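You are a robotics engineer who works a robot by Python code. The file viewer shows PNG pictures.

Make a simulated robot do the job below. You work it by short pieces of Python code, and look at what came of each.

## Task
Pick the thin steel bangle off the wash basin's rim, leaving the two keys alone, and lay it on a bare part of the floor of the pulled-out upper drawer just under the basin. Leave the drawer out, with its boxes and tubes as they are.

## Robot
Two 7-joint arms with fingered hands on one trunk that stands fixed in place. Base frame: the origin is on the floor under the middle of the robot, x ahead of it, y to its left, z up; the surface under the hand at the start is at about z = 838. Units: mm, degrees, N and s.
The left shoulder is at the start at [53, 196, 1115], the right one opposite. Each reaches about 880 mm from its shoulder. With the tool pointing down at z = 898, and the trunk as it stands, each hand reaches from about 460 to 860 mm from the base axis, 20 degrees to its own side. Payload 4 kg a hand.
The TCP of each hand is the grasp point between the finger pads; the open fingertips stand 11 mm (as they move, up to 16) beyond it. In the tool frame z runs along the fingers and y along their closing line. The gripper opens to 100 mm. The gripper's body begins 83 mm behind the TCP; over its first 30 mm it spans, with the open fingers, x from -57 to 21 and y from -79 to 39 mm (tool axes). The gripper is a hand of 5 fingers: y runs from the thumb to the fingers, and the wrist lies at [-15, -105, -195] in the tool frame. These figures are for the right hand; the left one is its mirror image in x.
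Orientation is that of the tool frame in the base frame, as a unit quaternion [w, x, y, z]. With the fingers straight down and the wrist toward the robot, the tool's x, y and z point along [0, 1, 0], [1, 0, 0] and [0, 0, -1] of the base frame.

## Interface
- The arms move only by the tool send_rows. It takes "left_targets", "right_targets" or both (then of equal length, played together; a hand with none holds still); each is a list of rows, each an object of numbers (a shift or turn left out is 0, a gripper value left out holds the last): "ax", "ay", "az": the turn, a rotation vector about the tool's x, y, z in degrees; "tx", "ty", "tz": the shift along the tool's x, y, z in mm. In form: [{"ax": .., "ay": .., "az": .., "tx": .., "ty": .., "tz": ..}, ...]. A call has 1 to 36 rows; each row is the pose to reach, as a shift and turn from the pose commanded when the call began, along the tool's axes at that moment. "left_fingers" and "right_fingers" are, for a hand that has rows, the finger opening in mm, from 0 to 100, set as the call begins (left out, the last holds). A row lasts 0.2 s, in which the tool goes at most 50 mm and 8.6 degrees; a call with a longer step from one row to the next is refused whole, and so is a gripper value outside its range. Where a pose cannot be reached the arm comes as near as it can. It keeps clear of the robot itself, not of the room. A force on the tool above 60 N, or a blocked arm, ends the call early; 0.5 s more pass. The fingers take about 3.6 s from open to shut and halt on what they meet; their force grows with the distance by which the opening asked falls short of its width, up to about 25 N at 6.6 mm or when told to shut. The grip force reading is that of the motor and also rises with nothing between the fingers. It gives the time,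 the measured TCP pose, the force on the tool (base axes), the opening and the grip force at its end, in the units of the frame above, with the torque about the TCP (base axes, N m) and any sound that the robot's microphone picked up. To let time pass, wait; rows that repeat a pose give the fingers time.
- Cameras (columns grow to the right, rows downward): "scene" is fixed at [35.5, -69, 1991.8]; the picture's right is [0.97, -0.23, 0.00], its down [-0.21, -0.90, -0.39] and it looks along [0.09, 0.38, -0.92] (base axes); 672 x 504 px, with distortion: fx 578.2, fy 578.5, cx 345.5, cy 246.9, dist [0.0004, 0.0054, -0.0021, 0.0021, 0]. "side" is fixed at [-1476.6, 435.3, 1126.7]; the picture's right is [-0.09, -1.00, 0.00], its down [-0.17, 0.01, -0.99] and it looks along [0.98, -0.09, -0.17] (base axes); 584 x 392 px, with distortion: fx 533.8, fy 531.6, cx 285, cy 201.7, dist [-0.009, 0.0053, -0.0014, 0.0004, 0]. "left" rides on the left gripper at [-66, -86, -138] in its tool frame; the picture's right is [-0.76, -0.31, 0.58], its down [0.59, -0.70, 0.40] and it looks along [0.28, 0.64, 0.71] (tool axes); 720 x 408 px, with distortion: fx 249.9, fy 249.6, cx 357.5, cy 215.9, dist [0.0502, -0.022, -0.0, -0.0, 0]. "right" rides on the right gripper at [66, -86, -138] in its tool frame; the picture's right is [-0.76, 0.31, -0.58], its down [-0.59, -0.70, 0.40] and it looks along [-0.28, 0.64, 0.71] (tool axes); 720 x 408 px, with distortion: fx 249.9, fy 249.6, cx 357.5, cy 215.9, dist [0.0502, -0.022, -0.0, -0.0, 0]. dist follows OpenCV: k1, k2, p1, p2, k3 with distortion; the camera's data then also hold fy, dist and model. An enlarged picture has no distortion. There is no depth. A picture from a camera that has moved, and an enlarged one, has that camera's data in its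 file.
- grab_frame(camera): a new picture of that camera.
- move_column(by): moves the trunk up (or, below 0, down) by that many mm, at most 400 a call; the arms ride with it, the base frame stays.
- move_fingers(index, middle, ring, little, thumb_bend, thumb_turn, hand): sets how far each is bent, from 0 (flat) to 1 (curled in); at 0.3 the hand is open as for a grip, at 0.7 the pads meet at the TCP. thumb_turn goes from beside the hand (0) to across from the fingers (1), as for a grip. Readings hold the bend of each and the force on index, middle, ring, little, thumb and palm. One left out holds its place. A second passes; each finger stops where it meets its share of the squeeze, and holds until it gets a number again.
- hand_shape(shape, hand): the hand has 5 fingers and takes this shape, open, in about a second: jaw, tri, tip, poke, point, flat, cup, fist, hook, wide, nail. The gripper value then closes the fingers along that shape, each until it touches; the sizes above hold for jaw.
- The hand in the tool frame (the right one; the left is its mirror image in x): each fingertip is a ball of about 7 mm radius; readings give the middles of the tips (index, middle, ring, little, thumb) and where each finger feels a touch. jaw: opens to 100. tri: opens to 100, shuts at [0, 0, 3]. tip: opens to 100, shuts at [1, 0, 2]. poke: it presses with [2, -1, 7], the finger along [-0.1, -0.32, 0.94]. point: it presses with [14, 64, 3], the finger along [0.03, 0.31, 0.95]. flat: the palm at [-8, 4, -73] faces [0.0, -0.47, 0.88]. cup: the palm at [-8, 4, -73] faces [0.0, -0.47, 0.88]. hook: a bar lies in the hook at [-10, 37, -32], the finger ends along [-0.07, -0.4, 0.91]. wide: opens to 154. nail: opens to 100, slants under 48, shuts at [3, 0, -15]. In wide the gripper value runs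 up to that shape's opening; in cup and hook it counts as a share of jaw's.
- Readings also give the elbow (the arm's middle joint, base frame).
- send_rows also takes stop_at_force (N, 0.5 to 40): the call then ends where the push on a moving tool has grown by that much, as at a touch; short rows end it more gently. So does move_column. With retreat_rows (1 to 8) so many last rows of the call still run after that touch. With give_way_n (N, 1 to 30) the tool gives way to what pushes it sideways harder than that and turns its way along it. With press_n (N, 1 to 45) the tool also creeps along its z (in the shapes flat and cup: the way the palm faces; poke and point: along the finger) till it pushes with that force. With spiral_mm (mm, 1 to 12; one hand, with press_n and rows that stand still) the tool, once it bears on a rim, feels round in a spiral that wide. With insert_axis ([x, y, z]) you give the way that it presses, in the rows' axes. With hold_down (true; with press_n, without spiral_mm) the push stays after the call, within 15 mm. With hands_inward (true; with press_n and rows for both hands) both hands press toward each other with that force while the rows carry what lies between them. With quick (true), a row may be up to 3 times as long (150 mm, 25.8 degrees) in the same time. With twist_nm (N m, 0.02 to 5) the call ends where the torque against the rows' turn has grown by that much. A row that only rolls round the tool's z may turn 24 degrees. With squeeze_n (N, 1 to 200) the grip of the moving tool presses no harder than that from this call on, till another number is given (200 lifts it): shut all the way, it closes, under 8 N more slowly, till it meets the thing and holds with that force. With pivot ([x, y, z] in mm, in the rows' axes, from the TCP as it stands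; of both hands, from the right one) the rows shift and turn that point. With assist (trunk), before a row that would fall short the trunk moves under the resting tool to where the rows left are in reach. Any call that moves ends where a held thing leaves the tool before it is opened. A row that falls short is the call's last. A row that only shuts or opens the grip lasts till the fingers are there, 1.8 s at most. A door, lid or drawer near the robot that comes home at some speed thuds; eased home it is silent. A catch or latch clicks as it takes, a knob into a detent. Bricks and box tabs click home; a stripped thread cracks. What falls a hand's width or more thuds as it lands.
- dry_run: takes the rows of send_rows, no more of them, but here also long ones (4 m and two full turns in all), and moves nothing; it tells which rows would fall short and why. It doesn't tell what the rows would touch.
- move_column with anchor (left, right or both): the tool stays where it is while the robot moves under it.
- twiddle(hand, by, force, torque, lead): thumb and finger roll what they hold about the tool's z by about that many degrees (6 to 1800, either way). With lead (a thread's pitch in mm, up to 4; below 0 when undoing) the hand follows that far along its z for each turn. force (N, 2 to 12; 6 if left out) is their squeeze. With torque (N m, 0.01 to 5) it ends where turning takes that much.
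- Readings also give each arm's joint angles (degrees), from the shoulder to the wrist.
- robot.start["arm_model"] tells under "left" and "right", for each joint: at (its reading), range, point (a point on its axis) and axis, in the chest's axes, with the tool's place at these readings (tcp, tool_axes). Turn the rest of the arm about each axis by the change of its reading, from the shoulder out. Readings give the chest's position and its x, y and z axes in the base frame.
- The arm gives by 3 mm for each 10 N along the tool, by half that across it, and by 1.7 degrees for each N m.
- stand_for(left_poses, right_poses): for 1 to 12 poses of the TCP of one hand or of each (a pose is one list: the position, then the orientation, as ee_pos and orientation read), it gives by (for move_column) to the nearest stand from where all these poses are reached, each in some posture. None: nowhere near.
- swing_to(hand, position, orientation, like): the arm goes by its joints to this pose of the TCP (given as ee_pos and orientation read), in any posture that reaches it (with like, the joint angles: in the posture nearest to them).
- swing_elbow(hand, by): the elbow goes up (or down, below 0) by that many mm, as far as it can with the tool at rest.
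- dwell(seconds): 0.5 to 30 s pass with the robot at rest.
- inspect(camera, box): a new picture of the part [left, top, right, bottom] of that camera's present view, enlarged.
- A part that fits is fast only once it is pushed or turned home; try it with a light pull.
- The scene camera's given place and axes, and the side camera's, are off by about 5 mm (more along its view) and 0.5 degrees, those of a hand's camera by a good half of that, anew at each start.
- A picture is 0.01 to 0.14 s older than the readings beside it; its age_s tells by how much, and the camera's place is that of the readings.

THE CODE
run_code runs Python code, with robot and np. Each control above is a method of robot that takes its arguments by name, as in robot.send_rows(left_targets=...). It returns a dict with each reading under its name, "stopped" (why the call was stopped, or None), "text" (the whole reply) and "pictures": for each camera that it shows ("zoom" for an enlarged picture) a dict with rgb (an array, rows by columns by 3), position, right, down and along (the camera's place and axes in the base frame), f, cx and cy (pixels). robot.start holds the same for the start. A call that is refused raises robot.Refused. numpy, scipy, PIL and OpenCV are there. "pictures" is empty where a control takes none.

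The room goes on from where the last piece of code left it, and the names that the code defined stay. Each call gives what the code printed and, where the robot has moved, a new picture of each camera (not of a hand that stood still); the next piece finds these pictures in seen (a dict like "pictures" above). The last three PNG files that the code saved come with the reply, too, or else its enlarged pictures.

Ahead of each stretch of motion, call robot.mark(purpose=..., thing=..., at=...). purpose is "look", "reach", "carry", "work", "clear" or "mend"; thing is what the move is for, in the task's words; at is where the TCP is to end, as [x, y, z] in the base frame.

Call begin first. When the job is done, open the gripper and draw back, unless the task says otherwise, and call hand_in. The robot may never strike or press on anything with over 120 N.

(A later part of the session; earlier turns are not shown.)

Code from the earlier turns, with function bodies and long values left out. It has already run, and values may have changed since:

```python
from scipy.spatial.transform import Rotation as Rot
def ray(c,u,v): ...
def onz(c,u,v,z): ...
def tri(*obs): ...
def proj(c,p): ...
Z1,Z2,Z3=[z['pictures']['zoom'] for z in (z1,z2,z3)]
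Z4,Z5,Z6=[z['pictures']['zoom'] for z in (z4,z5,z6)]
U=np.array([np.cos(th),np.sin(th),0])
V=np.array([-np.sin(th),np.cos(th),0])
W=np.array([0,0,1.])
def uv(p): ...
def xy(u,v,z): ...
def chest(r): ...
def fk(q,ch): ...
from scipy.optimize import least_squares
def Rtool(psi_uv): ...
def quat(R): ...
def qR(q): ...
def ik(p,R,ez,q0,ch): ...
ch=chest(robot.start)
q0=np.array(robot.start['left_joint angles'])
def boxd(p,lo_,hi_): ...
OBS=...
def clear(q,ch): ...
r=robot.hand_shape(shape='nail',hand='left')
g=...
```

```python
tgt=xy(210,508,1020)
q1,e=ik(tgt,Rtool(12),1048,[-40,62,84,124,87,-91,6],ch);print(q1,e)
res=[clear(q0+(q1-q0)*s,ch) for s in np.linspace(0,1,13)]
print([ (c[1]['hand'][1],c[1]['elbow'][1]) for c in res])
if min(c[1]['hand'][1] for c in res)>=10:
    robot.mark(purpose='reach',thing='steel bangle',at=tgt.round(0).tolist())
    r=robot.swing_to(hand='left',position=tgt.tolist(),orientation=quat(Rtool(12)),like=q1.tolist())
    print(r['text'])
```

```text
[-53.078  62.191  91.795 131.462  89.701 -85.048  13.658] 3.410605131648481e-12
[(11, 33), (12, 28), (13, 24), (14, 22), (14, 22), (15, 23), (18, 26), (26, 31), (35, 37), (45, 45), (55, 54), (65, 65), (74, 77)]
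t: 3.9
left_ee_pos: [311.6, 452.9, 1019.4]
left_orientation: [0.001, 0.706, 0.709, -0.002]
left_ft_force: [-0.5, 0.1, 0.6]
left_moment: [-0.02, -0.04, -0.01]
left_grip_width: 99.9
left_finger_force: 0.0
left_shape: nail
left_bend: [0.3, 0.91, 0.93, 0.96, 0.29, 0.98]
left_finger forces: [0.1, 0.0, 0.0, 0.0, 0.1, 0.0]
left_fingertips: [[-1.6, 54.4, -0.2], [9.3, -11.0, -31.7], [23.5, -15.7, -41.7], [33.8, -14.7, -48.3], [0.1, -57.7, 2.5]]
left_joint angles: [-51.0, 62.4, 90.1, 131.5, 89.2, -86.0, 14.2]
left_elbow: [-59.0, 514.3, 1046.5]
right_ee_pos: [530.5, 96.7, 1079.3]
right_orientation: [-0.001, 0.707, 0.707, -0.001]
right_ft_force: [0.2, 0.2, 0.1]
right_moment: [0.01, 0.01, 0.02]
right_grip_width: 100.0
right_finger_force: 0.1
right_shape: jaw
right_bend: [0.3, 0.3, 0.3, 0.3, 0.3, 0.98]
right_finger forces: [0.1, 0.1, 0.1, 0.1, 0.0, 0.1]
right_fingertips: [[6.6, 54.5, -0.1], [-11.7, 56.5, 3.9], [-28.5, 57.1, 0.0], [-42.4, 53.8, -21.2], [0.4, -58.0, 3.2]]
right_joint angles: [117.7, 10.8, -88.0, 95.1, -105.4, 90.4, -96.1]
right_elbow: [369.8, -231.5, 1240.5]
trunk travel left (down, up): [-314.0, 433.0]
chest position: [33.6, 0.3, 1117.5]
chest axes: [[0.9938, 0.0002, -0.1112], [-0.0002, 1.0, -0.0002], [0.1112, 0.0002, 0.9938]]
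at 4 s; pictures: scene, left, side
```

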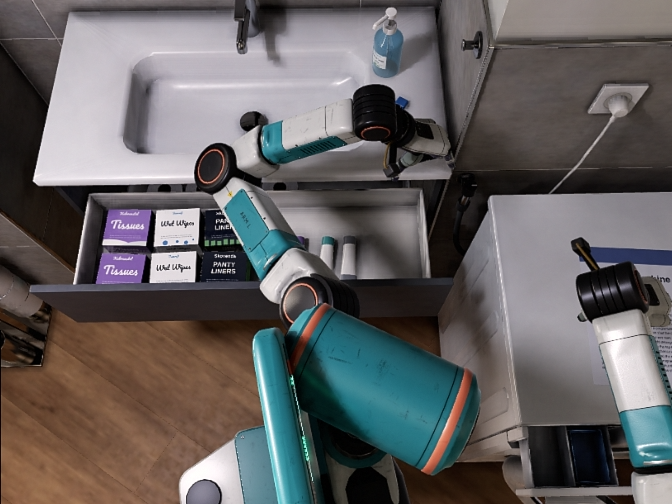

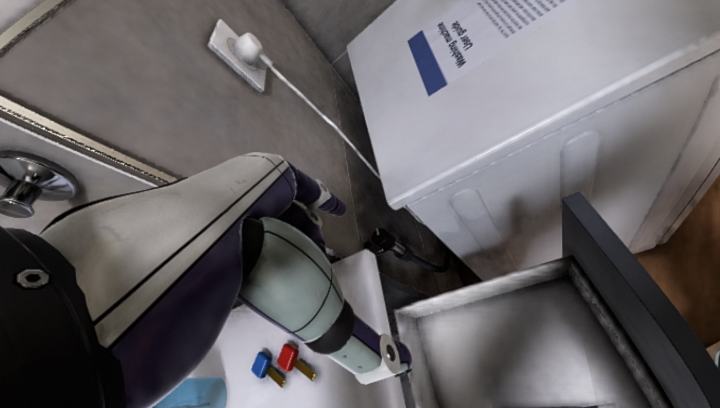

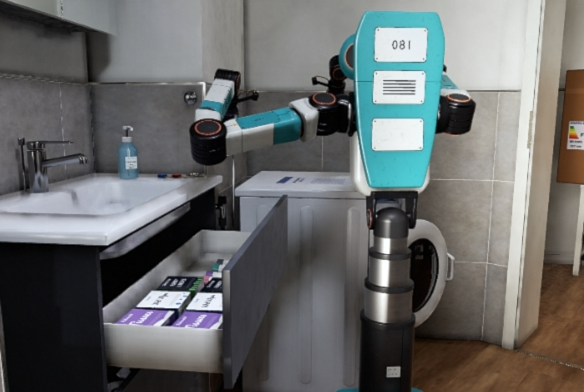

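```python
P1=dict(seen)
Y1=robot.inspect(camera='left',box=[200,240,490,404])['pictures']['zoom']
Y2=robot.inspect(camera='left',box=[370,190,720,408])['pictures']['zoom']
Y3=robot.inspect(camera='scene',box=[290,80,560,282])['pictures']['zoom']
```

```text
at 4 s; pictures: 017_zoom.png, 018_zoom.png, 019_zoom.png
```

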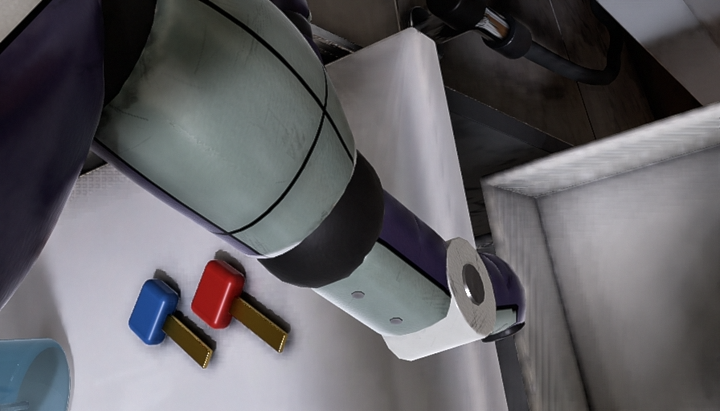

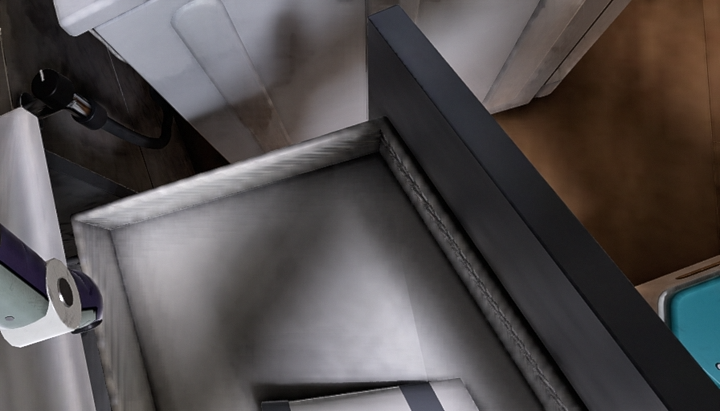

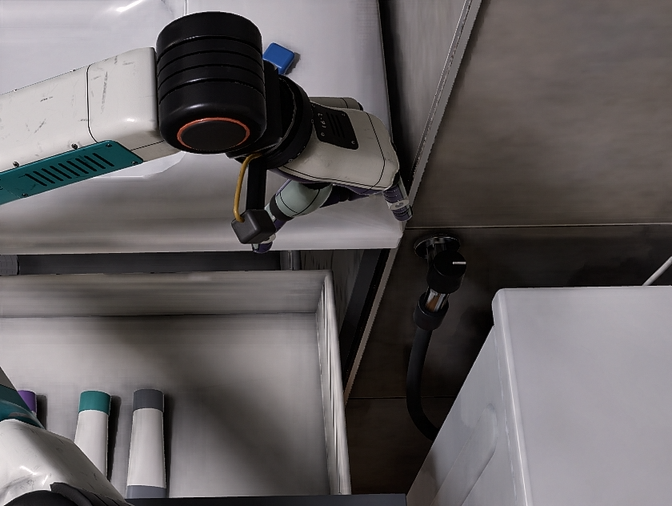

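```python
def T_(n,*o):
    p,e=tri(*o);print(n,uv(p).round(1),e)
T_('basin corner LL',(Y1,412,28),(Z4,473,144))
T_('basin corner LLS',(Y1,412,28),(Z4,473,144),(Z3,603,41),(Z2,473,147))
T_('red tip',(Y1,284,342),(Z1,69,286),(Z2,274,159))
T_('red tip L+side',(Y1,284,342),(Z2,274,159))
T_('red tip L+scene',(Y1,284,342),(Z1,69,286))
T_('red head',(Y1,212,292),(Z2,213,143))
T_('blue head',(Y1,148,310),(Z2,130,142),(Y3,278,56))
T_('floor front corner',(Y2,379,153),(Z6,492,250))
T_('floor back corner',(Y2,111,230),(Z6,78,322),(Z3,501,137),(Z5,298,134))
T_('floor back corner L+scene',(Y2,111,230),(Z3,501,137))
T_('panel inner',(Y2,368,17),(Z6,571,132))
T_('wall top front',(Y2,385,118),(Z6,527,224))
for z in (635,655): print([uv(onz(Y2,*p,z)).round(0) for p in [(260,402),(462,379)]])
print([uv(onz(Y1,*p,912)).round(0) for p in [(244,275),(222,327),(190,305),(212,260)]])
```

```text
basin corner LL [288.4 569.4 897.5] [0.3, 0.3]
basin corner LLS [287.3 567.3 903.4] [2.0, 0.8, 3.7, 2.3]
red tip [162.3 653.9 912. ] [1.5, 4.4, 4.6]
red tip L+side [161.  651.4 911.4] [2.4, 2.4]
red tip L+scene [163.6 670.1 895.2] [1.4, 1.4]
red head [188.  694.9 916. ] [1.3, 1.3]
blue head [189.5 746.8 916.1] [1.4, 2.8, 3.4]
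floor front corner [246.6 360.7 632.6] [0.4, 0.4]
floor back corner [247.3 629.6 630.9] [0.8, 2.0, 4.7, 3.6]
floor back corner L+scene [245.5 625.  646.6] [2.3, 2.3]
panel inner [281.5 350.7 837.5] [0.9, 0.9]
wall top front [255.9 352.5 703.3] [0.6, 0.6]
[array([ 82., 537., 635.]), array([ 84., 395., 635.])]
[array([ 84., 532., 655.]), array([ 86., 396., 655.])]
[array([192., 679., 912.]), array([173., 694., 912.]), array([186., 718., 912.]), array([204., 702., 912.])]
at 4 s; pictures: none, as the robot has not moved
```

```python
from scipy.interpolate import make_interp_spline
cmd=[tgt.copy(),Rtool(12)]
def mkrows(poses,base=None):
    p0,R0=base or cmd;rows=[]
    for p,R in poses:
        d=R0.T@(np.array(p)-p0);a=np.degrees(Rot.from_matrix(R0.T@R).as_rotvec())
        rows.append(dict(tx=float(d[0]),ty=float(d[1]),tz=float(d[2]),ax=float(a[0]),ay=float(a[1]),az=float(a[2])))
    return rows
def bez(ctrl,s):
    c=np.array(ctrl,float)
    while len(c)>1:c=c[:-1]*(1-s)+c[1:]*s
    return c[0]
def path(ctrl,R1,n):
    p0,R0=cmd;rv=Rot.from_matrix(R0.T@R1).as_rotvec();out=[]
    for i in range(1,n+1):
        s=0.5-0.5*np.cos(np.pi*i/n)
        out.append((bez([p0]+list(ctrl),s),R0@Rot.from_rotvec(rv*s).as_matrix()))
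    return out
def show(r):
    print('stopped',r['stopped'],'t',r['t'],'uv',uv(r['left_ee_pos']).round(1),'elbow',uv(r['left_elbow']).round(0))
    for k in r:
        if k.startswith('left_') or k=='chest position':print(' ',k,r[k])
def go(poses,**kw):
    global cmd
    r=robot.send_rows(left_targets=mkrows(poses),**kw)
    if r['stopped'] or 'press_n' in kw: cmd=[np.array(r['left_ee_pos'],float),poses[-1][1]]
    else: cmd=[np.array(poses[-1][0]),poses[-1][1]]
    show(r);return r
RG=Rtool(15)
ps=path([xy(210,610,1015),xy(215,643,945)],RG,10)
print(robot.dry_run(left_targets=mkrows(ps))['text'])
robot.mark(purpose='reach',thing='steel bangle',at=xy(215,643,945).round(0).tolist())
r=go(ps,left_fingers=22)
```

```text
every row is in reach
left fingertips at the last pose, as now bent (base frame): [[400.0, 586.0, 945.0], [333.0, 592.0, 977.0], [327.0, 607.0, 986.0], [328.0, 617.0, 994.0], [287.0, 581.0, 942.0]]
stopped None t 6.4 uv [215.7 645.  944.9] elbow [-150.  492. 1022.]
  left_ee_pos [345.6, 585.8, 944.9]
  left_orientation [-0.003, 0.69, 0.724, 0.0]
  left_ft_force [-0.3, -0.9, 0.5]
  left_moment [0.0, -0.01, 0.04]
  left_grip_width 22.2
  left_finger_force 0.0
  left_shape nail
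  left_bend [0.73, 0.91, 0.94, 0.96, 0.48, 1.0]
  left_finger forces [0.0, 0.0, 0.1, 0.0, 0.0, 0.0]
  left_fingertips [[-2.9, 16.7, -15.0], [8.9, -12.4, -32.0], [24.7, -17.4, -41.0], [33.2, -15.3, -49.4], [-2.6, -18.5, -15.4]]
  left_joint angles [-43.7, 62.1, 73.0, 107.5, 82.3, -76.7, -6.9]
  left_elbow [-44.0, 512.4, 1022.4]
  chest position [33.7, 0.3, 1117.1]
at 6 s; pictures: scene, left, side
```

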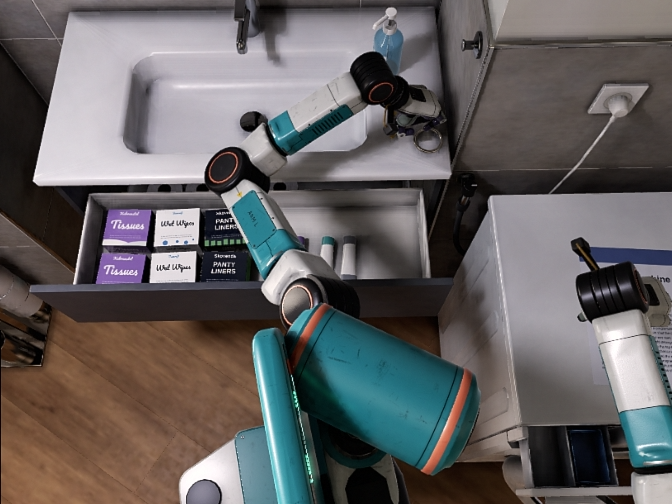

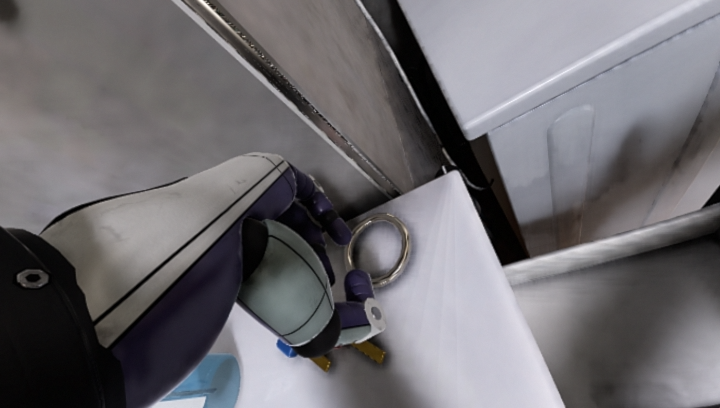

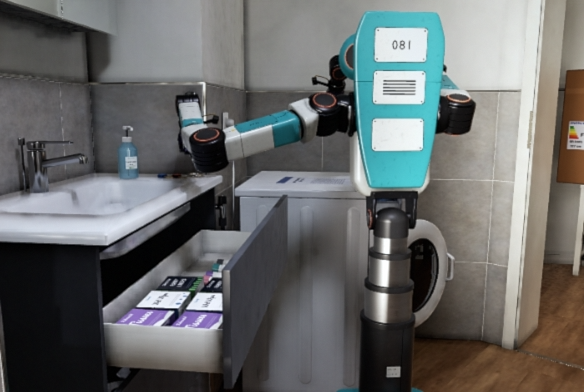

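```python
P2=dict(seen);r2=r
X1=robot.inspect(camera='left',box=[290,200,470,302])['pictures']['zoom']
X2=robot.inspect(camera='left',box=[265,290,445,392])['pictures']['zoom']
X3=robot.inspect(camera='left',box=[370,140,550,242])['pictures']['zoom']
def tips(r): return np.array(r['left_ee_pos'])+np.array(r['left_fingertips'])@qR(r['left_orientation']).T
print([proj(X1,p) for p in tips(r)[[0,4]]])
```

```text
[array([202.295, 148.291]), array([261.285, 327.834])]
at 6 s; pictures: 023_zoom.png, 024_zoom.png, 025_zoom.png
```

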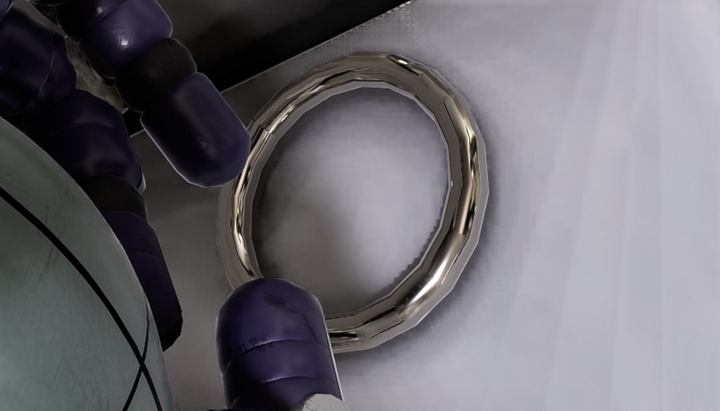

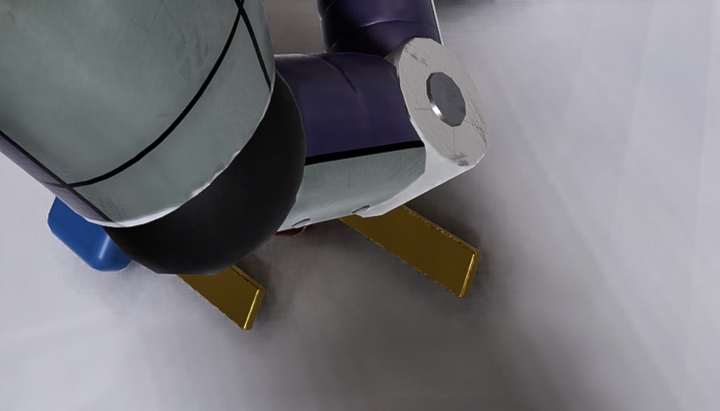

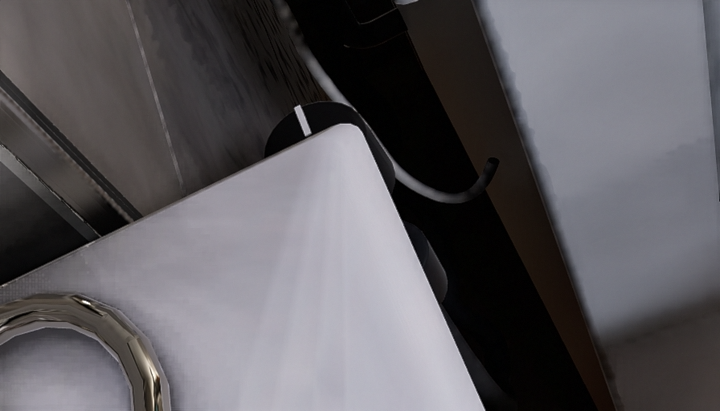

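```python
T_('corner',(X3,350,124),(Y1,412,28),(Z4,473,144))
T_('red tip',(X2,470,273),(Y1,284,342))
T_('blue tip',(X2,256,309),(Y1,208,359))
outer=[(218,222),(222,262),(265,106),(312,69),(350,55),(391,53),(432,68),(465,99),(484,143),(489,193),(478,243),(452,290),(415,326),(372,348),(340,352)]
inner=[(252,222),(258,180),(278,140),(304,112),(333,94),(362,86),(390,89),(416,101),(437,124),(447,152),(449,186),(440,222),(420,258),(392,291),(358,311)]
o4=[(138,395),(345,395),(145,332),(162,293),(190,264),(318,308),(337,352)]
i4=[(164,390),(169,345),(184,311),(316,400),(306,353),(290,316)]
ang=np.linspace(0,2*np.pi,720)
def tor(x,obs):
    C=np.c_[x[0]+x[3]*np.cos(ang),x[1]+x[3]*np.sin(ang),np.full(720,x[2])];out=[]
    for c,u_,v_ in obs:
        o,d=ray(c,u_,v_);out.append(np.linalg.norm(np.cross(C-o,d),axis=1).min()-x[4])
    return out
for du in (0,7):
    obs=[(X1,a-du,b) for a,b in outer+inner]+[(Z4,a-du,b) for a,b in o4+i4]
    s=least_squares(tor,[374,585,907,29.5,4],args=(obs,));print(du,s.x,uv(s.x[:3]),np.abs(s.fun).max())
```

```text
corner [287.4 567.8 899.2] [1.4, 0.8, 1.0]
red tip [161.  655.2 910.9] [0.2, 0.2]
blue tip [160.6 698.8 916. ] [0.2, 0.2]
0 [373.406 584.98  905.941  29.674   3.85 ] [243.054 650.045 905.941] 0.5128465258299362
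7 [373.791 586.318 906.938  29.811   3.848] [243.152 651.434 906.938] 0.7334811658543026
at 6 s; pictures: none, as the robot has not moved
```

```python
C=np.array([373.65,585.8,906.5]);RG=Rtool(20)
pin=C-29.7*RG[:,1]
tcp=pin-RG@np.array([-2.8,-0.6,0]);tcp[2]=900
robot.mark(purpose='reach',thing='steel bangle',at=tcp.round(0).tolist())
r=go(path([tcp+[0,0,20],tcp],RG,6),stop_at_force=4)
A1=robot.inspect(camera='left',box=[270,190,450,312])['pictures']['zoom']
print(tips(r)[[0,4]],tips(r)[[0,4]].mean(0),pin)
```

```text
stopped None t 8.7 uv [215.4 642.5 899.1] elbow [-160.  484. 1009.]
  left_ee_pos [344.8, 583.4, 899.1]
  left_orientation [0.001, 0.657, 0.754, -0.001]
  left_ft_force [-0.5, 0.1, 0.0]
  left_moment [-0.01, 0.0, 0.02]
  left_grip_width 22.5
  left_finger_force 0.1
  left_shape nail
  left_bend [0.72, 0.91, 0.94, 0.96, 0.48, 1.0]
  left_finger forces [0.0, 0.0, 0.0, 0.0, 0.0, 0.0]
  left_fingertips [[-2.8, 17.9, -14.8], [8.9, -12.4, -32.0], [24.7, -17.4, -41.0], [34.0, -15.5, -48.7], [-2.6, -18.5, -15.4]]
  left_joint angles [-43.8, 58.9, 66.7, 109.5, 76.4, -70.4, -2.0]
  left_elbow [-55.1, 506.4, 1008.8]
  chest position [33.7, 0.4, 1117.1]
[[362.912 583.118 913.904]
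 [326.827 578.336 914.511]] [344.869 580.727 914.208] [344.235 581.692 906.5  ]
at 9 s; pictures: scene, left, side, 027_zoom.png
```

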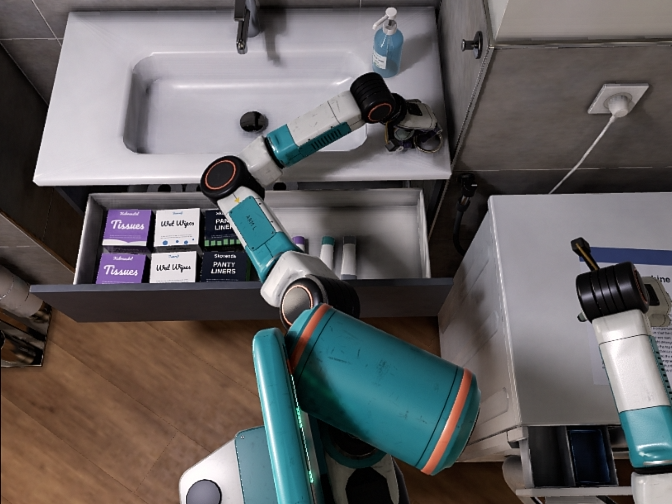

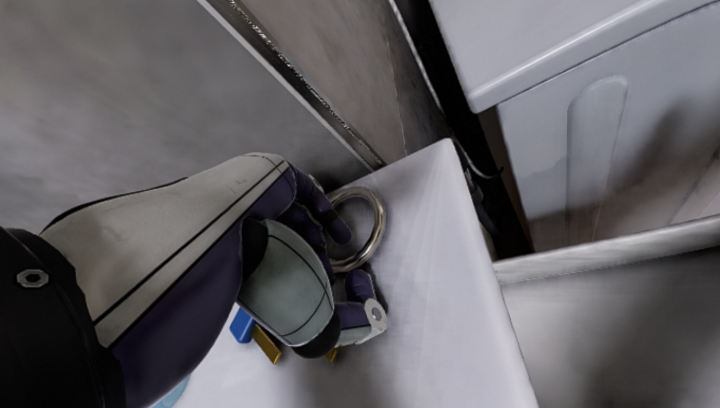

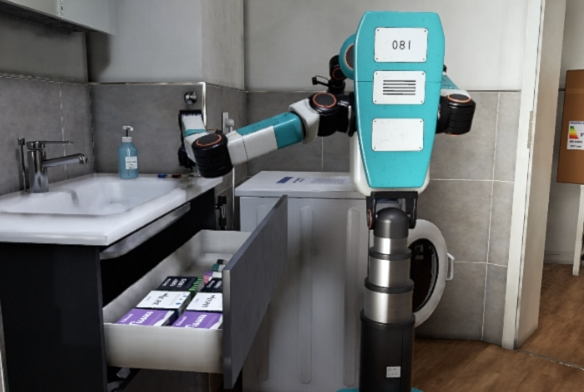

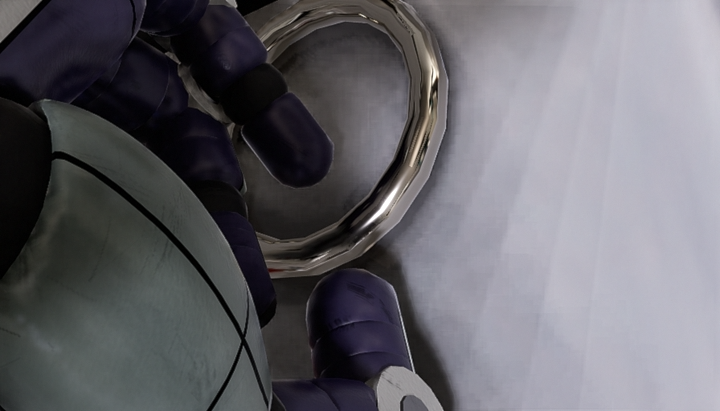

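```python
robot.mark(purpose='reach',thing='steel bangle',at=[344,584,894])
r=go([(cmd[0],RG)]*4,press_n=3)
print(r['text'].split('\n')[0:2])
if r['left_ft_force'][2]>1.5:
    r=go([(cmd[0],RG)]*5,press_n=3,squeeze_n=5,left_fingers=0)
    print(r['text'])
A2=robot.inspect(camera='left',box=[270,180,450,302])['pictures']['zoom']
```

```text
stopped None t 9.8 uv [215.3 645.2 892.9] elbow [-162.  481. 1005.]
  left_ee_pos [345.2, 586.0, 892.9]
  left_orientation [0.0, 0.657, 0.754, 0.0]
  left_ft_force [0.2, -0.1, 0.2]
  left_mean force [0.26, 0.17, 0.08]
  left_moment [0.01, -0.02, 0.01]
  left_grip_width 22.5
  left_finger_force 0.1
  left_shape nail
  left_bend [0.72, 0.91, 0.94, 0.96, 0.48, 1.0]
  left_finger forces [0.1, 0.1, 0.0, 0.1, 0.0, 0.2]
  left_fingertips [[-2.8, 17.9, -14.8], [8.9, -12.4, -32.0], [24.7, -17.4, -41.0], [34.0, -15.5, -48.7], [-2.6, -18.5, -15.4]]
  left_joint angles [-43.8, 58.7, 66.0, 109.4, 76.1, -69.7, -2.1]
  left_elbow [-58.4, 504.4, 1005.0]
  chest position [33.7, 0.4, 1117.1]
['t: 9.8', 'left_ee_pos: [345.2, 586.0, 892.9]']
at 10 s; pictures: scene, left, side, 030_zoom.png
```

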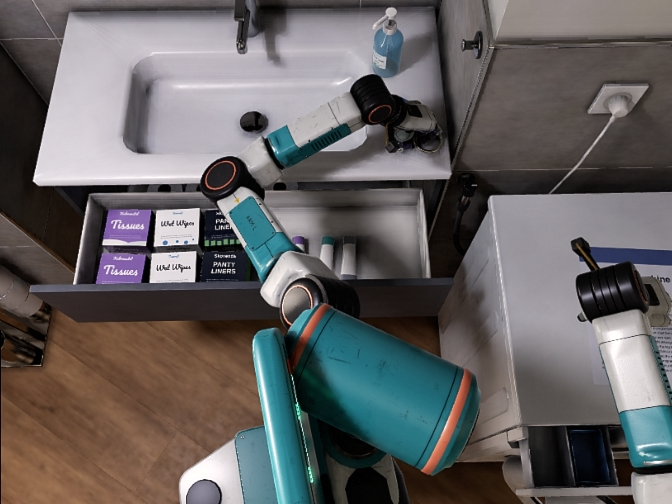

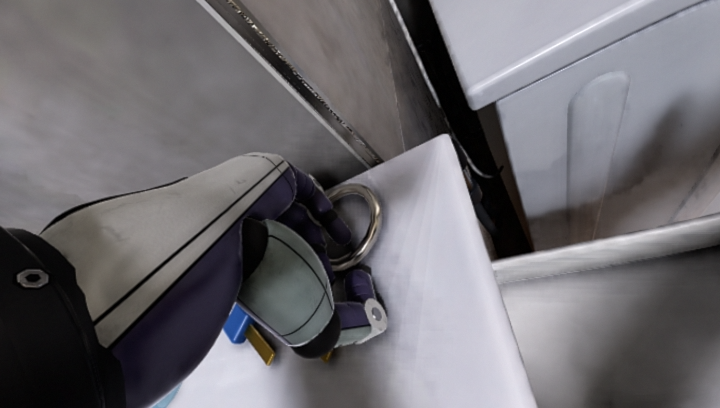

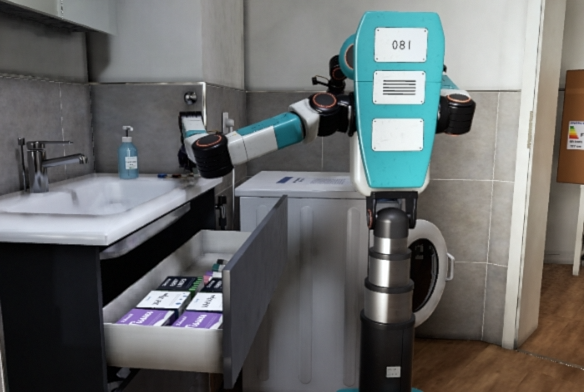

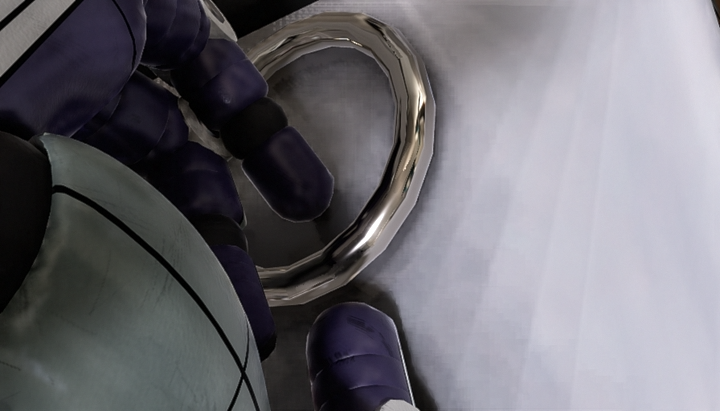

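```python
o2=[(237,43),(283,20),(327,13),(366,15),(399,33),(423,64),(435,105),(434,151),(417,203),(388,247),(350,282),(307,303),(270,306)]
i2=[(268,80),(295,57),(325,47),(350,47),(373,59),(387,80),(394,110),(393,143),(381,182),(358,219),(325,249),(290,266)]
for du in (0,7):
    obs=[(X1,a-du,b) for a,b in outer+inner]+[(A2,a-du,b) for a,b in o2+i2]
    s=least_squares(tor,[374,585,907,29.5,4],args=(obs,));print(du,s.x,np.abs(s.fun).max())
r=go([(cmd[0],RG)]*4,press_n=3)
if r['left_ft_force'][2]>1.5:
    r=go([(cmd[0],RG)]*5,press_n=3,squeeze_n=5,left_fingers=0)
    print(r['text'])
A3=robot.inspect(camera='left',box=[270,180,450,302])['pictures']['zoom']
```

```text
0 [370.46  583.137 910.17   28.961   3.845] 2.589442934487505
7 [371.148 584.539 910.514  29.132   3.853] 2.6984032999693195
stopped None t 11.1 uv [215.  643.6 893. ] elbow [-160.  482. 1003.]
  left_ee_pos [344.6, 584.5, 893.0]
  left_orientation [0.002, 0.657, 0.754, 0.001]
  left_ft_force [-0.5, -0.8, 4.5]
  left_mean force [0.12, -0.07, 2.37]
  left_moment [0.0, -0.06, -0.01]
  left_grip_width 22.4
  left_finger_force 0.2
  left_shape nail
  left_bend [0.72, 0.91, 0.94, 0.96, 0.48, 1.0]
  left_finger forces [3.7, 0.1, 0.0, 0.1, 0.0, 0.1]
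  left_fingertips [[-2.8, 17.9, -14.8], [8.9, -12.4, -32.0], [24.7, -17.4, -41.0], [34.0, -15.5, -48.7], [-2.6, -18.5, -15.4]]
  left_touch [[-6.4, 17.1, -5.9], None, None, None, None]
  left_joint angles [-43.7, 58.5, 65.8, 109.3, 76.1, -69.5, -2.3]
  left_elbow [-56.0, 504.6, 1003.2]
  chest position [33.5, 0.0, 1117.1]
stopped None t 13.9 uv [215.9 644.7 893.3] elbow [-160.  482. 1003.]
  left_ee_pos [345.7, 585.4, 893.3]
  left_orientation [0.0, 0.657, 0.753, 0.0]
  left_ft_force [-0.2, -0.1, 4.7]
  left_mean force [-0.76, -0.18, 3.29]
  left_moment [-0.02, 0.02, -0.03]
  left_grip_width 3.6
  left_finger_force 5.0
  left_shape nail
  left_bend [0.77, 1.0, 1.0, 1.0, 0.47, 1.0]
  left_finger forces [6.1, 0.1, 0.0, 0.0, 7.1, 0.0]
  left_fingertips [[-5.1, 7.3, -16.1], [8.6, -16.1, -46.0], [23.4, -18.7, -52.4], [32.4, -17.7, -61.1], [-2.7, -9.9, -16.6]]
  left_touch [[-4.5, 4.4, -14.6], None, None, None, [-3.1, -6.8, -13.9]]
  left_joint angles [-43.7, 58.6, 65.6, 109.2, 76.0, -69.4, -2.3]
  left_elbow [-56.0, 504.6, 1003.2]
  chest position [33.5, 0.1, 1117.1]
t: 13.9
left_ee_pos: [345.7, 585.4, 893.3]
left_orientation: [0.0, 0.657, 0.753, 0.0]
left_ft_force: [-0.2, -0.1, 4.7]
left_mean force: [-0.76, -0.18, 3.29]
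left_moment: [-0.02, 0.02, -0.03]
left_grip_width: 3.6
left_finger_force: 5.0
left_shape: nail
left_bend: [0.77, 1.0, 1.0, 1.0, 0.47, 1.0]
left_finger forces: [6.1, 0.1, 0.0, 0.0, 7.1, 0.0]
left_fingertips: [[-5.1, 7.3, -16.1], [8.6, -16.1, -46.0], [23.4, -18.7, -52.4], [32.4, -17.7, -61.1], [-2.7, -9.9, -16.6]]
left_touch: [[-4.5, 4.4, -14.6], -, -, -, [-3.1, -6.8, -13.9]]
left_joint angles: [-43.7, 58.6, 65.6, 109.2, 76.0, -69.4, -2.3]
left_elbow: [-56.0, 504.6, 1003.2]
right_ee_pos: [530.3, 96.4, 1079.6]
right_orientation: [-0.001, 0.707, 0.707, 0.0]
right_ft_force: [-0.4, -0.6, 0.5]
right_mean force: [-0.13, 0.04, -0.01]
right_moment: [0.01, 0.0, 0.01]
right_grip_width: 100.0
right_finger_force: 0.1
right_shape: jaw
right_bend: [0.3, 0.3, 0.3, 0.3, 0.3, 0.98]
right_finger forces: [0.1, 0.0, 0.1, 0.0, 0.0, 0.0]
right_fingertips: [[6.6, 54.5, -0.1], [-11.7, 56.5, 3.9], [-28.5, 57.1, 0.0], [-42.4, 53.8, -21.2], [0.4, -58.0, 3.2]]
right_joint angles: [117.7, 10.8, -88.0, 95.1, -105.4, 90.4, -96.1]
right_elbow: [369.8, -231.5, 1240.5]
left joints allow a turn about the tool's z of: [170.0, -160.0]
trunk travel left (down, up): [-314.0, 433.0]
chest position: [33.5, 0.1, 1117.1]
chest axes: [[0.9938, 0.0002, -0.1113], [-0.0002, 1.0, 0.0], [0.1113, 0.0, 0.9938]]
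at 14 s; pictures: scene, left, side, 034_zoom.png
```

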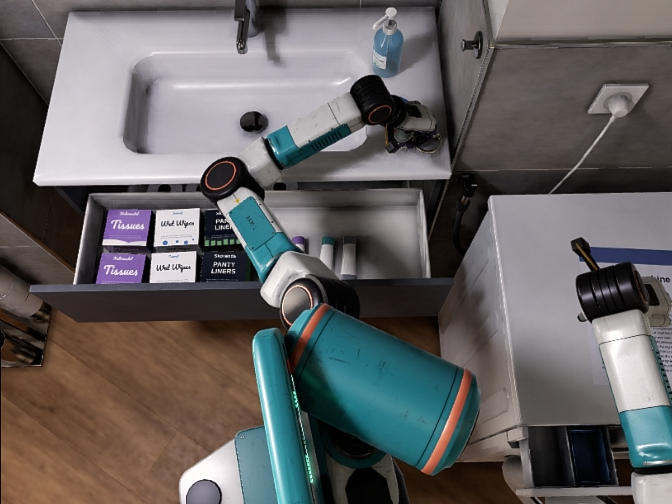

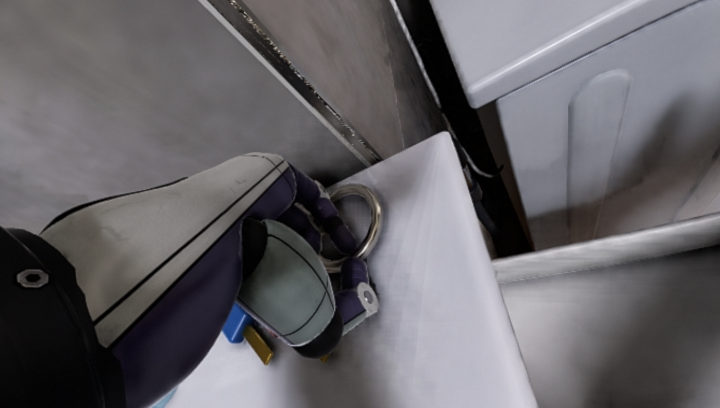

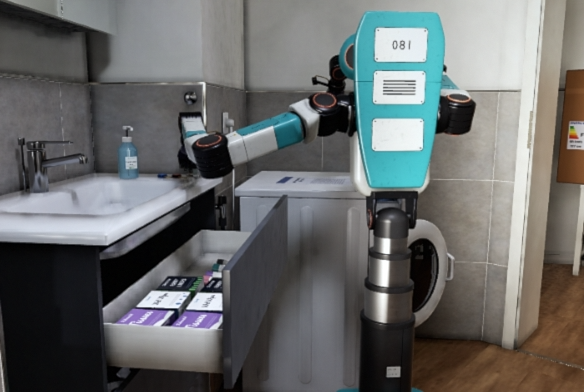

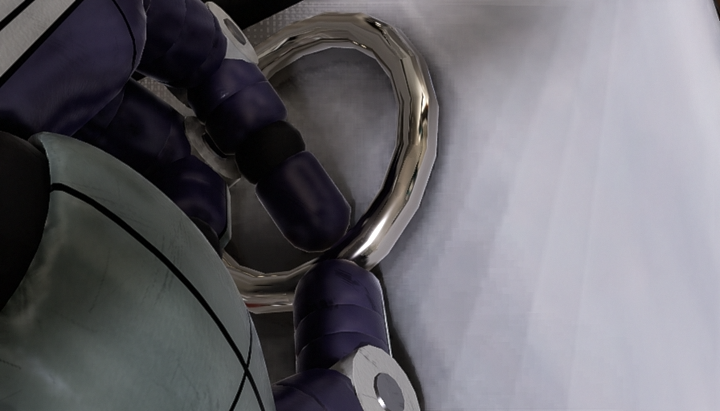

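```python
pg=cmd[0].copy()
robot.mark(purpose='carry',thing='steel bangle',at=(pg+[0,0,30]).round(0).tolist())
r=go([(pg+[0,0,h],RG) for h in (0,1,6,14,22,30)],squeeze_n=10,left_fingers=0)
A4=robot.inspect(camera='left',box=[270,180,450,302])['pictures']['zoom']
A5=robot.inspect(camera='side',box=[140,140,240,207])['pictures']['zoom']
```

```text
stopped None t 15.6 uv [216.4 643.7 920.3] elbow [-155.  486. 1012.]
  left_ee_pos [346.0, 584.3, 920.3]
  left_orientation [0.0, 0.657, 0.753, -0.001]
  left_ft_force [-0.1, -0.3, -0.7]
  left_moment [0.02, 0.02, 0.03]
  left_grip_width 1.5
  left_finger_force 9.9
  left_shape nail
  left_bend [0.78, 1.0, 1.0, 1.0, 0.47, 1.0]
  left_finger forces [8.6, 0.0, 0.0, 0.1, 8.5, 0.0]
  left_fingertips [[-7.6, 6.9, -15.5], [8.0, -15.2, -48.6], [22.3, -18.8, -55.3], [32.1, -17.3, -61.5], [-2.7, -10.4, -15.4]]
  left_touch [[-5.6, 2.7, -15.5], None, None, None, [-4.6, -5.1, -13.6]]
  left_joint angles [-42.9, 60.1, 69.2, 109.4, 77.3, -73.6, -1.4]
  left_elbow [-50.4, 508.2, 1011.9]
  chest position [33.8, 0.4, 1117.1]
at 16 s; pictures: scene, left, side, 037_zoom.png, 038_zoom.png
```

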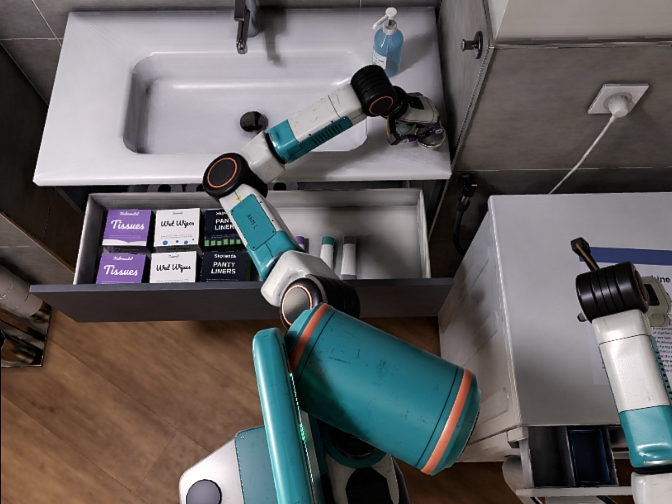

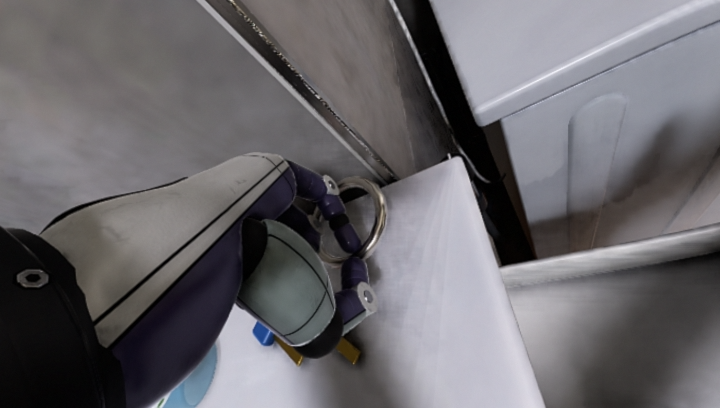

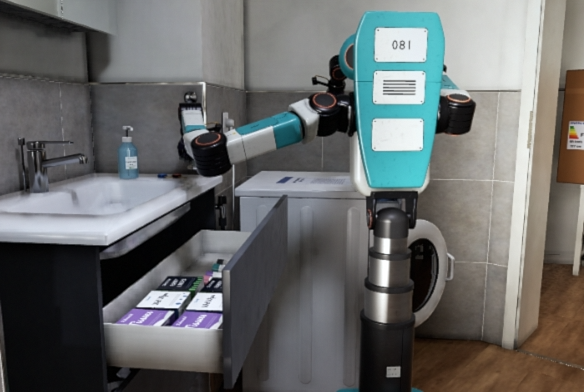

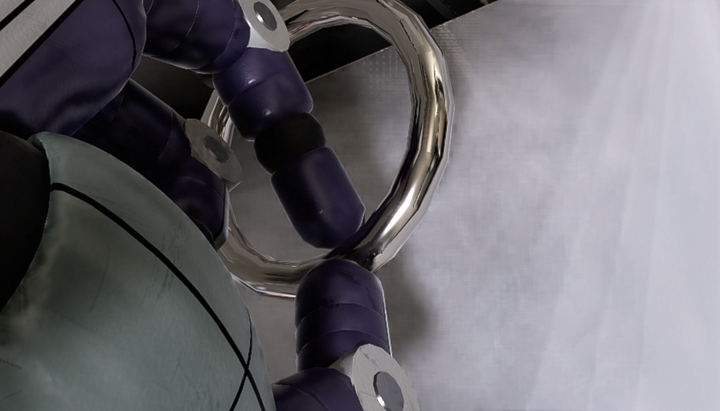

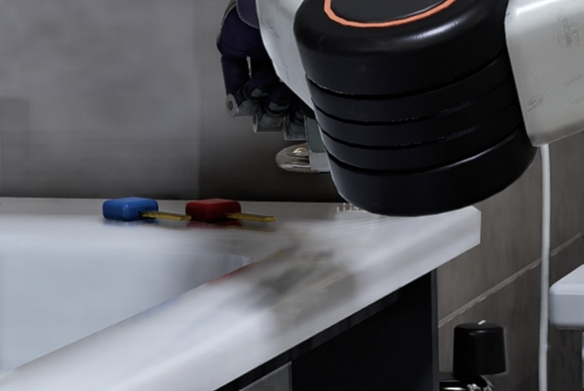

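```python
r4=r
def fitring(c,pts,r,x0=(0,28,-12,0,0),du=7):
    p=np.array(r['left_ee_pos']);T=qR(r['left_orientation'])
    def f(x):
        Rr=Rot.from_rotvec(np.radians([x[3],x[4],0])).as_matrix()
        Cc=(np.c_[29.7*np.cos(ang),29.7*np.sin(ang),0*ang]@Rr.T+x[:3])@T.T+p
        return [np.linalg.norm(np.cross(Cc-ray(c,a-du,b)[0],ray(c,a-du,b)[1]),axis=1).min()-3.85 for a,b in pts]
    s=least_squares(f,x0);return s.x,np.abs(s.fun).max()
print(fitring(A4,[(428,27),(446,62),(455,108),(449,160),(430,210),(398,252),(290,298),(250,289),(222,263),(203,115),(300,33),(335,23),(362,26),(387,40),(404,66),(411,100),(408,140),(394,182),(370,220),(290,263),(260,255),(240,236)],r4))
def sim(poses,q,ch,sub=4):
    q=np.array(q,float);out=[]
    for p,R in poses:
        for it in range(12):
            t,T,P=fk(q,ch);e=np.r_[p-t,300*Rot.from_matrix(R@T.T).as_rotvec()];J=np.zeros((6,7))
            for i in range(7):
                d=np.zeros(7);d[i]=.01;t2,T2,_=fk(q+d,ch);J[:,i]=np.r_[t2-t,300*Rot.from_matrix(T2@T.T).as_rotvec()]/.01
            q=q+np.linalg.pinv(J)@e*0.5
        out.append(q.copy())
    return out
g=np.array([[x,y,z] for x in np.linspace(-24,58,9) for y in np.linspace(-60,45,12) for z in np.linspace(-127,-20,8)]+[[x,y,-5] for x in (-36,0,36) for y in (-10,30,62)])
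OBS['basin']=([-612,562,870],[288,1050,902])
RP=Rtool(2)
ps1=path([xy(200,560,945),xy(152,470,960),xy(152,468,930),xy(152,470,800)],RP,16)
ps2=[(xy(152,472,z),RP) for z in (770,740,710,680,650,625)]
for q in sim(ps1+ps2,r['left_joint angles'],chest(r)):
    c=clear(q,chest(r));print(c[0],q.round(0),uv(fk(q,chest(r))[2][3]).round(0),list(c[1].values()))
print(robot.dry_run(left_targets=mkrows(ps1+ps2))['text'])
```

```text
(array([ -3.127,  27.63 , -14.417,   5.266,  10.601]), np.float64(3.296489894592584))
[215. 641. 924.] [-43.  60.  70. 110.  77. -74.  -1.] [-157.  486. 1011.] [('wall', 14), ('wall', 128), ('hook', 87), ('basin', 87), ('basin', 55)]
[213. 632. 927.] [-43.  59.  70. 112.  77. -75.  -0.] [-160.  483. 1009.] [('wall', 16), ('wall', 134), ('hook', 89), ('basin', 88), ('basin', 55)]
[209. 616. 930.] [-43.  58.  72. 115.  78. -76.   0.] [-165.  478. 1006.] [('wall', 22), ('basin', 142), ('hook', 94), ('basin', 88), ('basin', 55)]
[203. 595. 935.] [-44.  56.  73. 120.  78. -78.   2.] [-172.  472. 1001.] [('wall', 37), ('basin', 151), ('hook', 104), ('basin', 89), ('basin', 56)]
[195. 572. 939.] [-44.  54.  75. 124.  79. -80.   3.] [-181.  463.  996.] [('basin', 41), ('basin', 163), ('hook', 118), ('basin', 91), ('basin', 58)]
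[186. 546. 942.] [-45.  51.  76. 129.  80. -81.   3.] [-190.  453.  989.] [('basin', 44), ('basin', 176), ('basin', 133), ('basin', 93), ('basin', 61)]
[177. 523. 941.] [-45.  49.  78. 133.  81. -83.   4.] [-199.  442.  983.] [('basin', 44), ('basin', 187), ('basin', 136), ('basin', 96), ('basin', 66)]
[168. 503. 936.] [-45.  46.  78. 137.  82. -83.   3.] [-208.  430.  976.] [('basin', 41), ('basin', 194), ('basin', 136), ('basin', 99), ('basin', 73)]
[161. 488. 926.] [-46.  43.  77. 140.  82. -82.   1.] [-216.  417.  969.] [('basin', 40), ('basin', 194), ('basin', 130), ('basin', 100), ('panel', 61)]
[156. 478. 910.] [-46.  40.  75. 141.  81. -81.  -2.] [-224.  403.  962.] [('basin', 34), ('panel', 180), ('basin', 119), ('basin', 101), ('panel', 49)]
[154. 473. 888.] [-47.  38.  71. 141.  79. -78.  -5.] [-231.  390.  955.] [('basin', 27), ('panel', 158), ('basin', 101), ('basin', 101), ('panel', 38)]
[153. 470. 864.] [-47.  35.  67. 140.  76. -76.  -9.] [-235.  378.  949.] [('basin', 30), ('panel', 135), ('basin', 81), ('panel', 100), ('panel', 28)]
[152. 470. 840.] [-47.  34.  63. 139.  74. -73. -12.] [-238.  368.  943.] [('basin', 31), ('panel', 112), ('basin', 62), ('panel', 86), ('panel', 21)]
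[152. 470. 819.] [-47.  33.  59. 138.  72. -70. -15.] [-239.  361.  938.] [('basin', 32), ('panel', 93), ('basin', 47), ('panel', 73), ('panel', 15)]
[152. 470. 805.] [-47.  32.  57. 136.  71. -69. -17.] [-239.  357.  935.] [('basin', 32), ('panel', 80), ('basin', 38), ('panel', 66), ('panel', 12)]
[152. 470. 800.] [-47.  32.  56. 136.  71. -68. -18.] [-239.  355.  934.] [('basin', 32), ('panel', 76), ('basin', 35), ('panel', 63), ('panel', 10)]
[152. 472. 770.] [-46.  30.  52. 133.  68. -65. -21.] [-239.  347.  926.] [('basin', 30), ('panel', 52), ('basin', 21), ('panel', 46), ('panel', 3)]
[152. 472. 740.] [-45.  29.  47. 130.  65. -62. -24.] [-237.  339.  918.] [('basin', 30), ('panel', 31), ('basin', 19), ('panel', 28), ('panel', -5)]
[152. 472. 710.] [-44.  27.  43. 127.  63. -59. -26.] [-233.  332.  909.] [('dwall', 32), ('panel', 22), ('basin', 20), ('panel', 12), ('panel', -13)]
[152. 472. 680.] [-42.  26.  40. 123.  62. -56. -29.] [-229.  325.  900.] [('tubes', 25), ('panel', 22), ('basin', 20), ('panel', -3), ('panel', -22)]
[152. 472. 650.] [-41.  25.  36. 118.  61. -53. -32.] [-223.  320.  891.] [('tubes', 0), ('panel', 22), ('basin', 24), ('panel', -16), ('panel', -30)]
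[152. 472. 625.] [-39.  25.  34. 115.  61. -51. -35.] [-217.  317.  884.] [('tubes', 0), ('panel', 22), ('basin', 35), ('panel', -24), ('panel', -37)]
every row is in reach
left fingertips at the last pose, as now bent (base frame): [[252.0, 421.0, 639.0], [232.0, 440.0, 672.0], [231.0, 455.0, 678.0], [235.0, 464.0, 685.0], [236.0, 428.0, 638.0]]
at 16 s; pictures: scene, side
```

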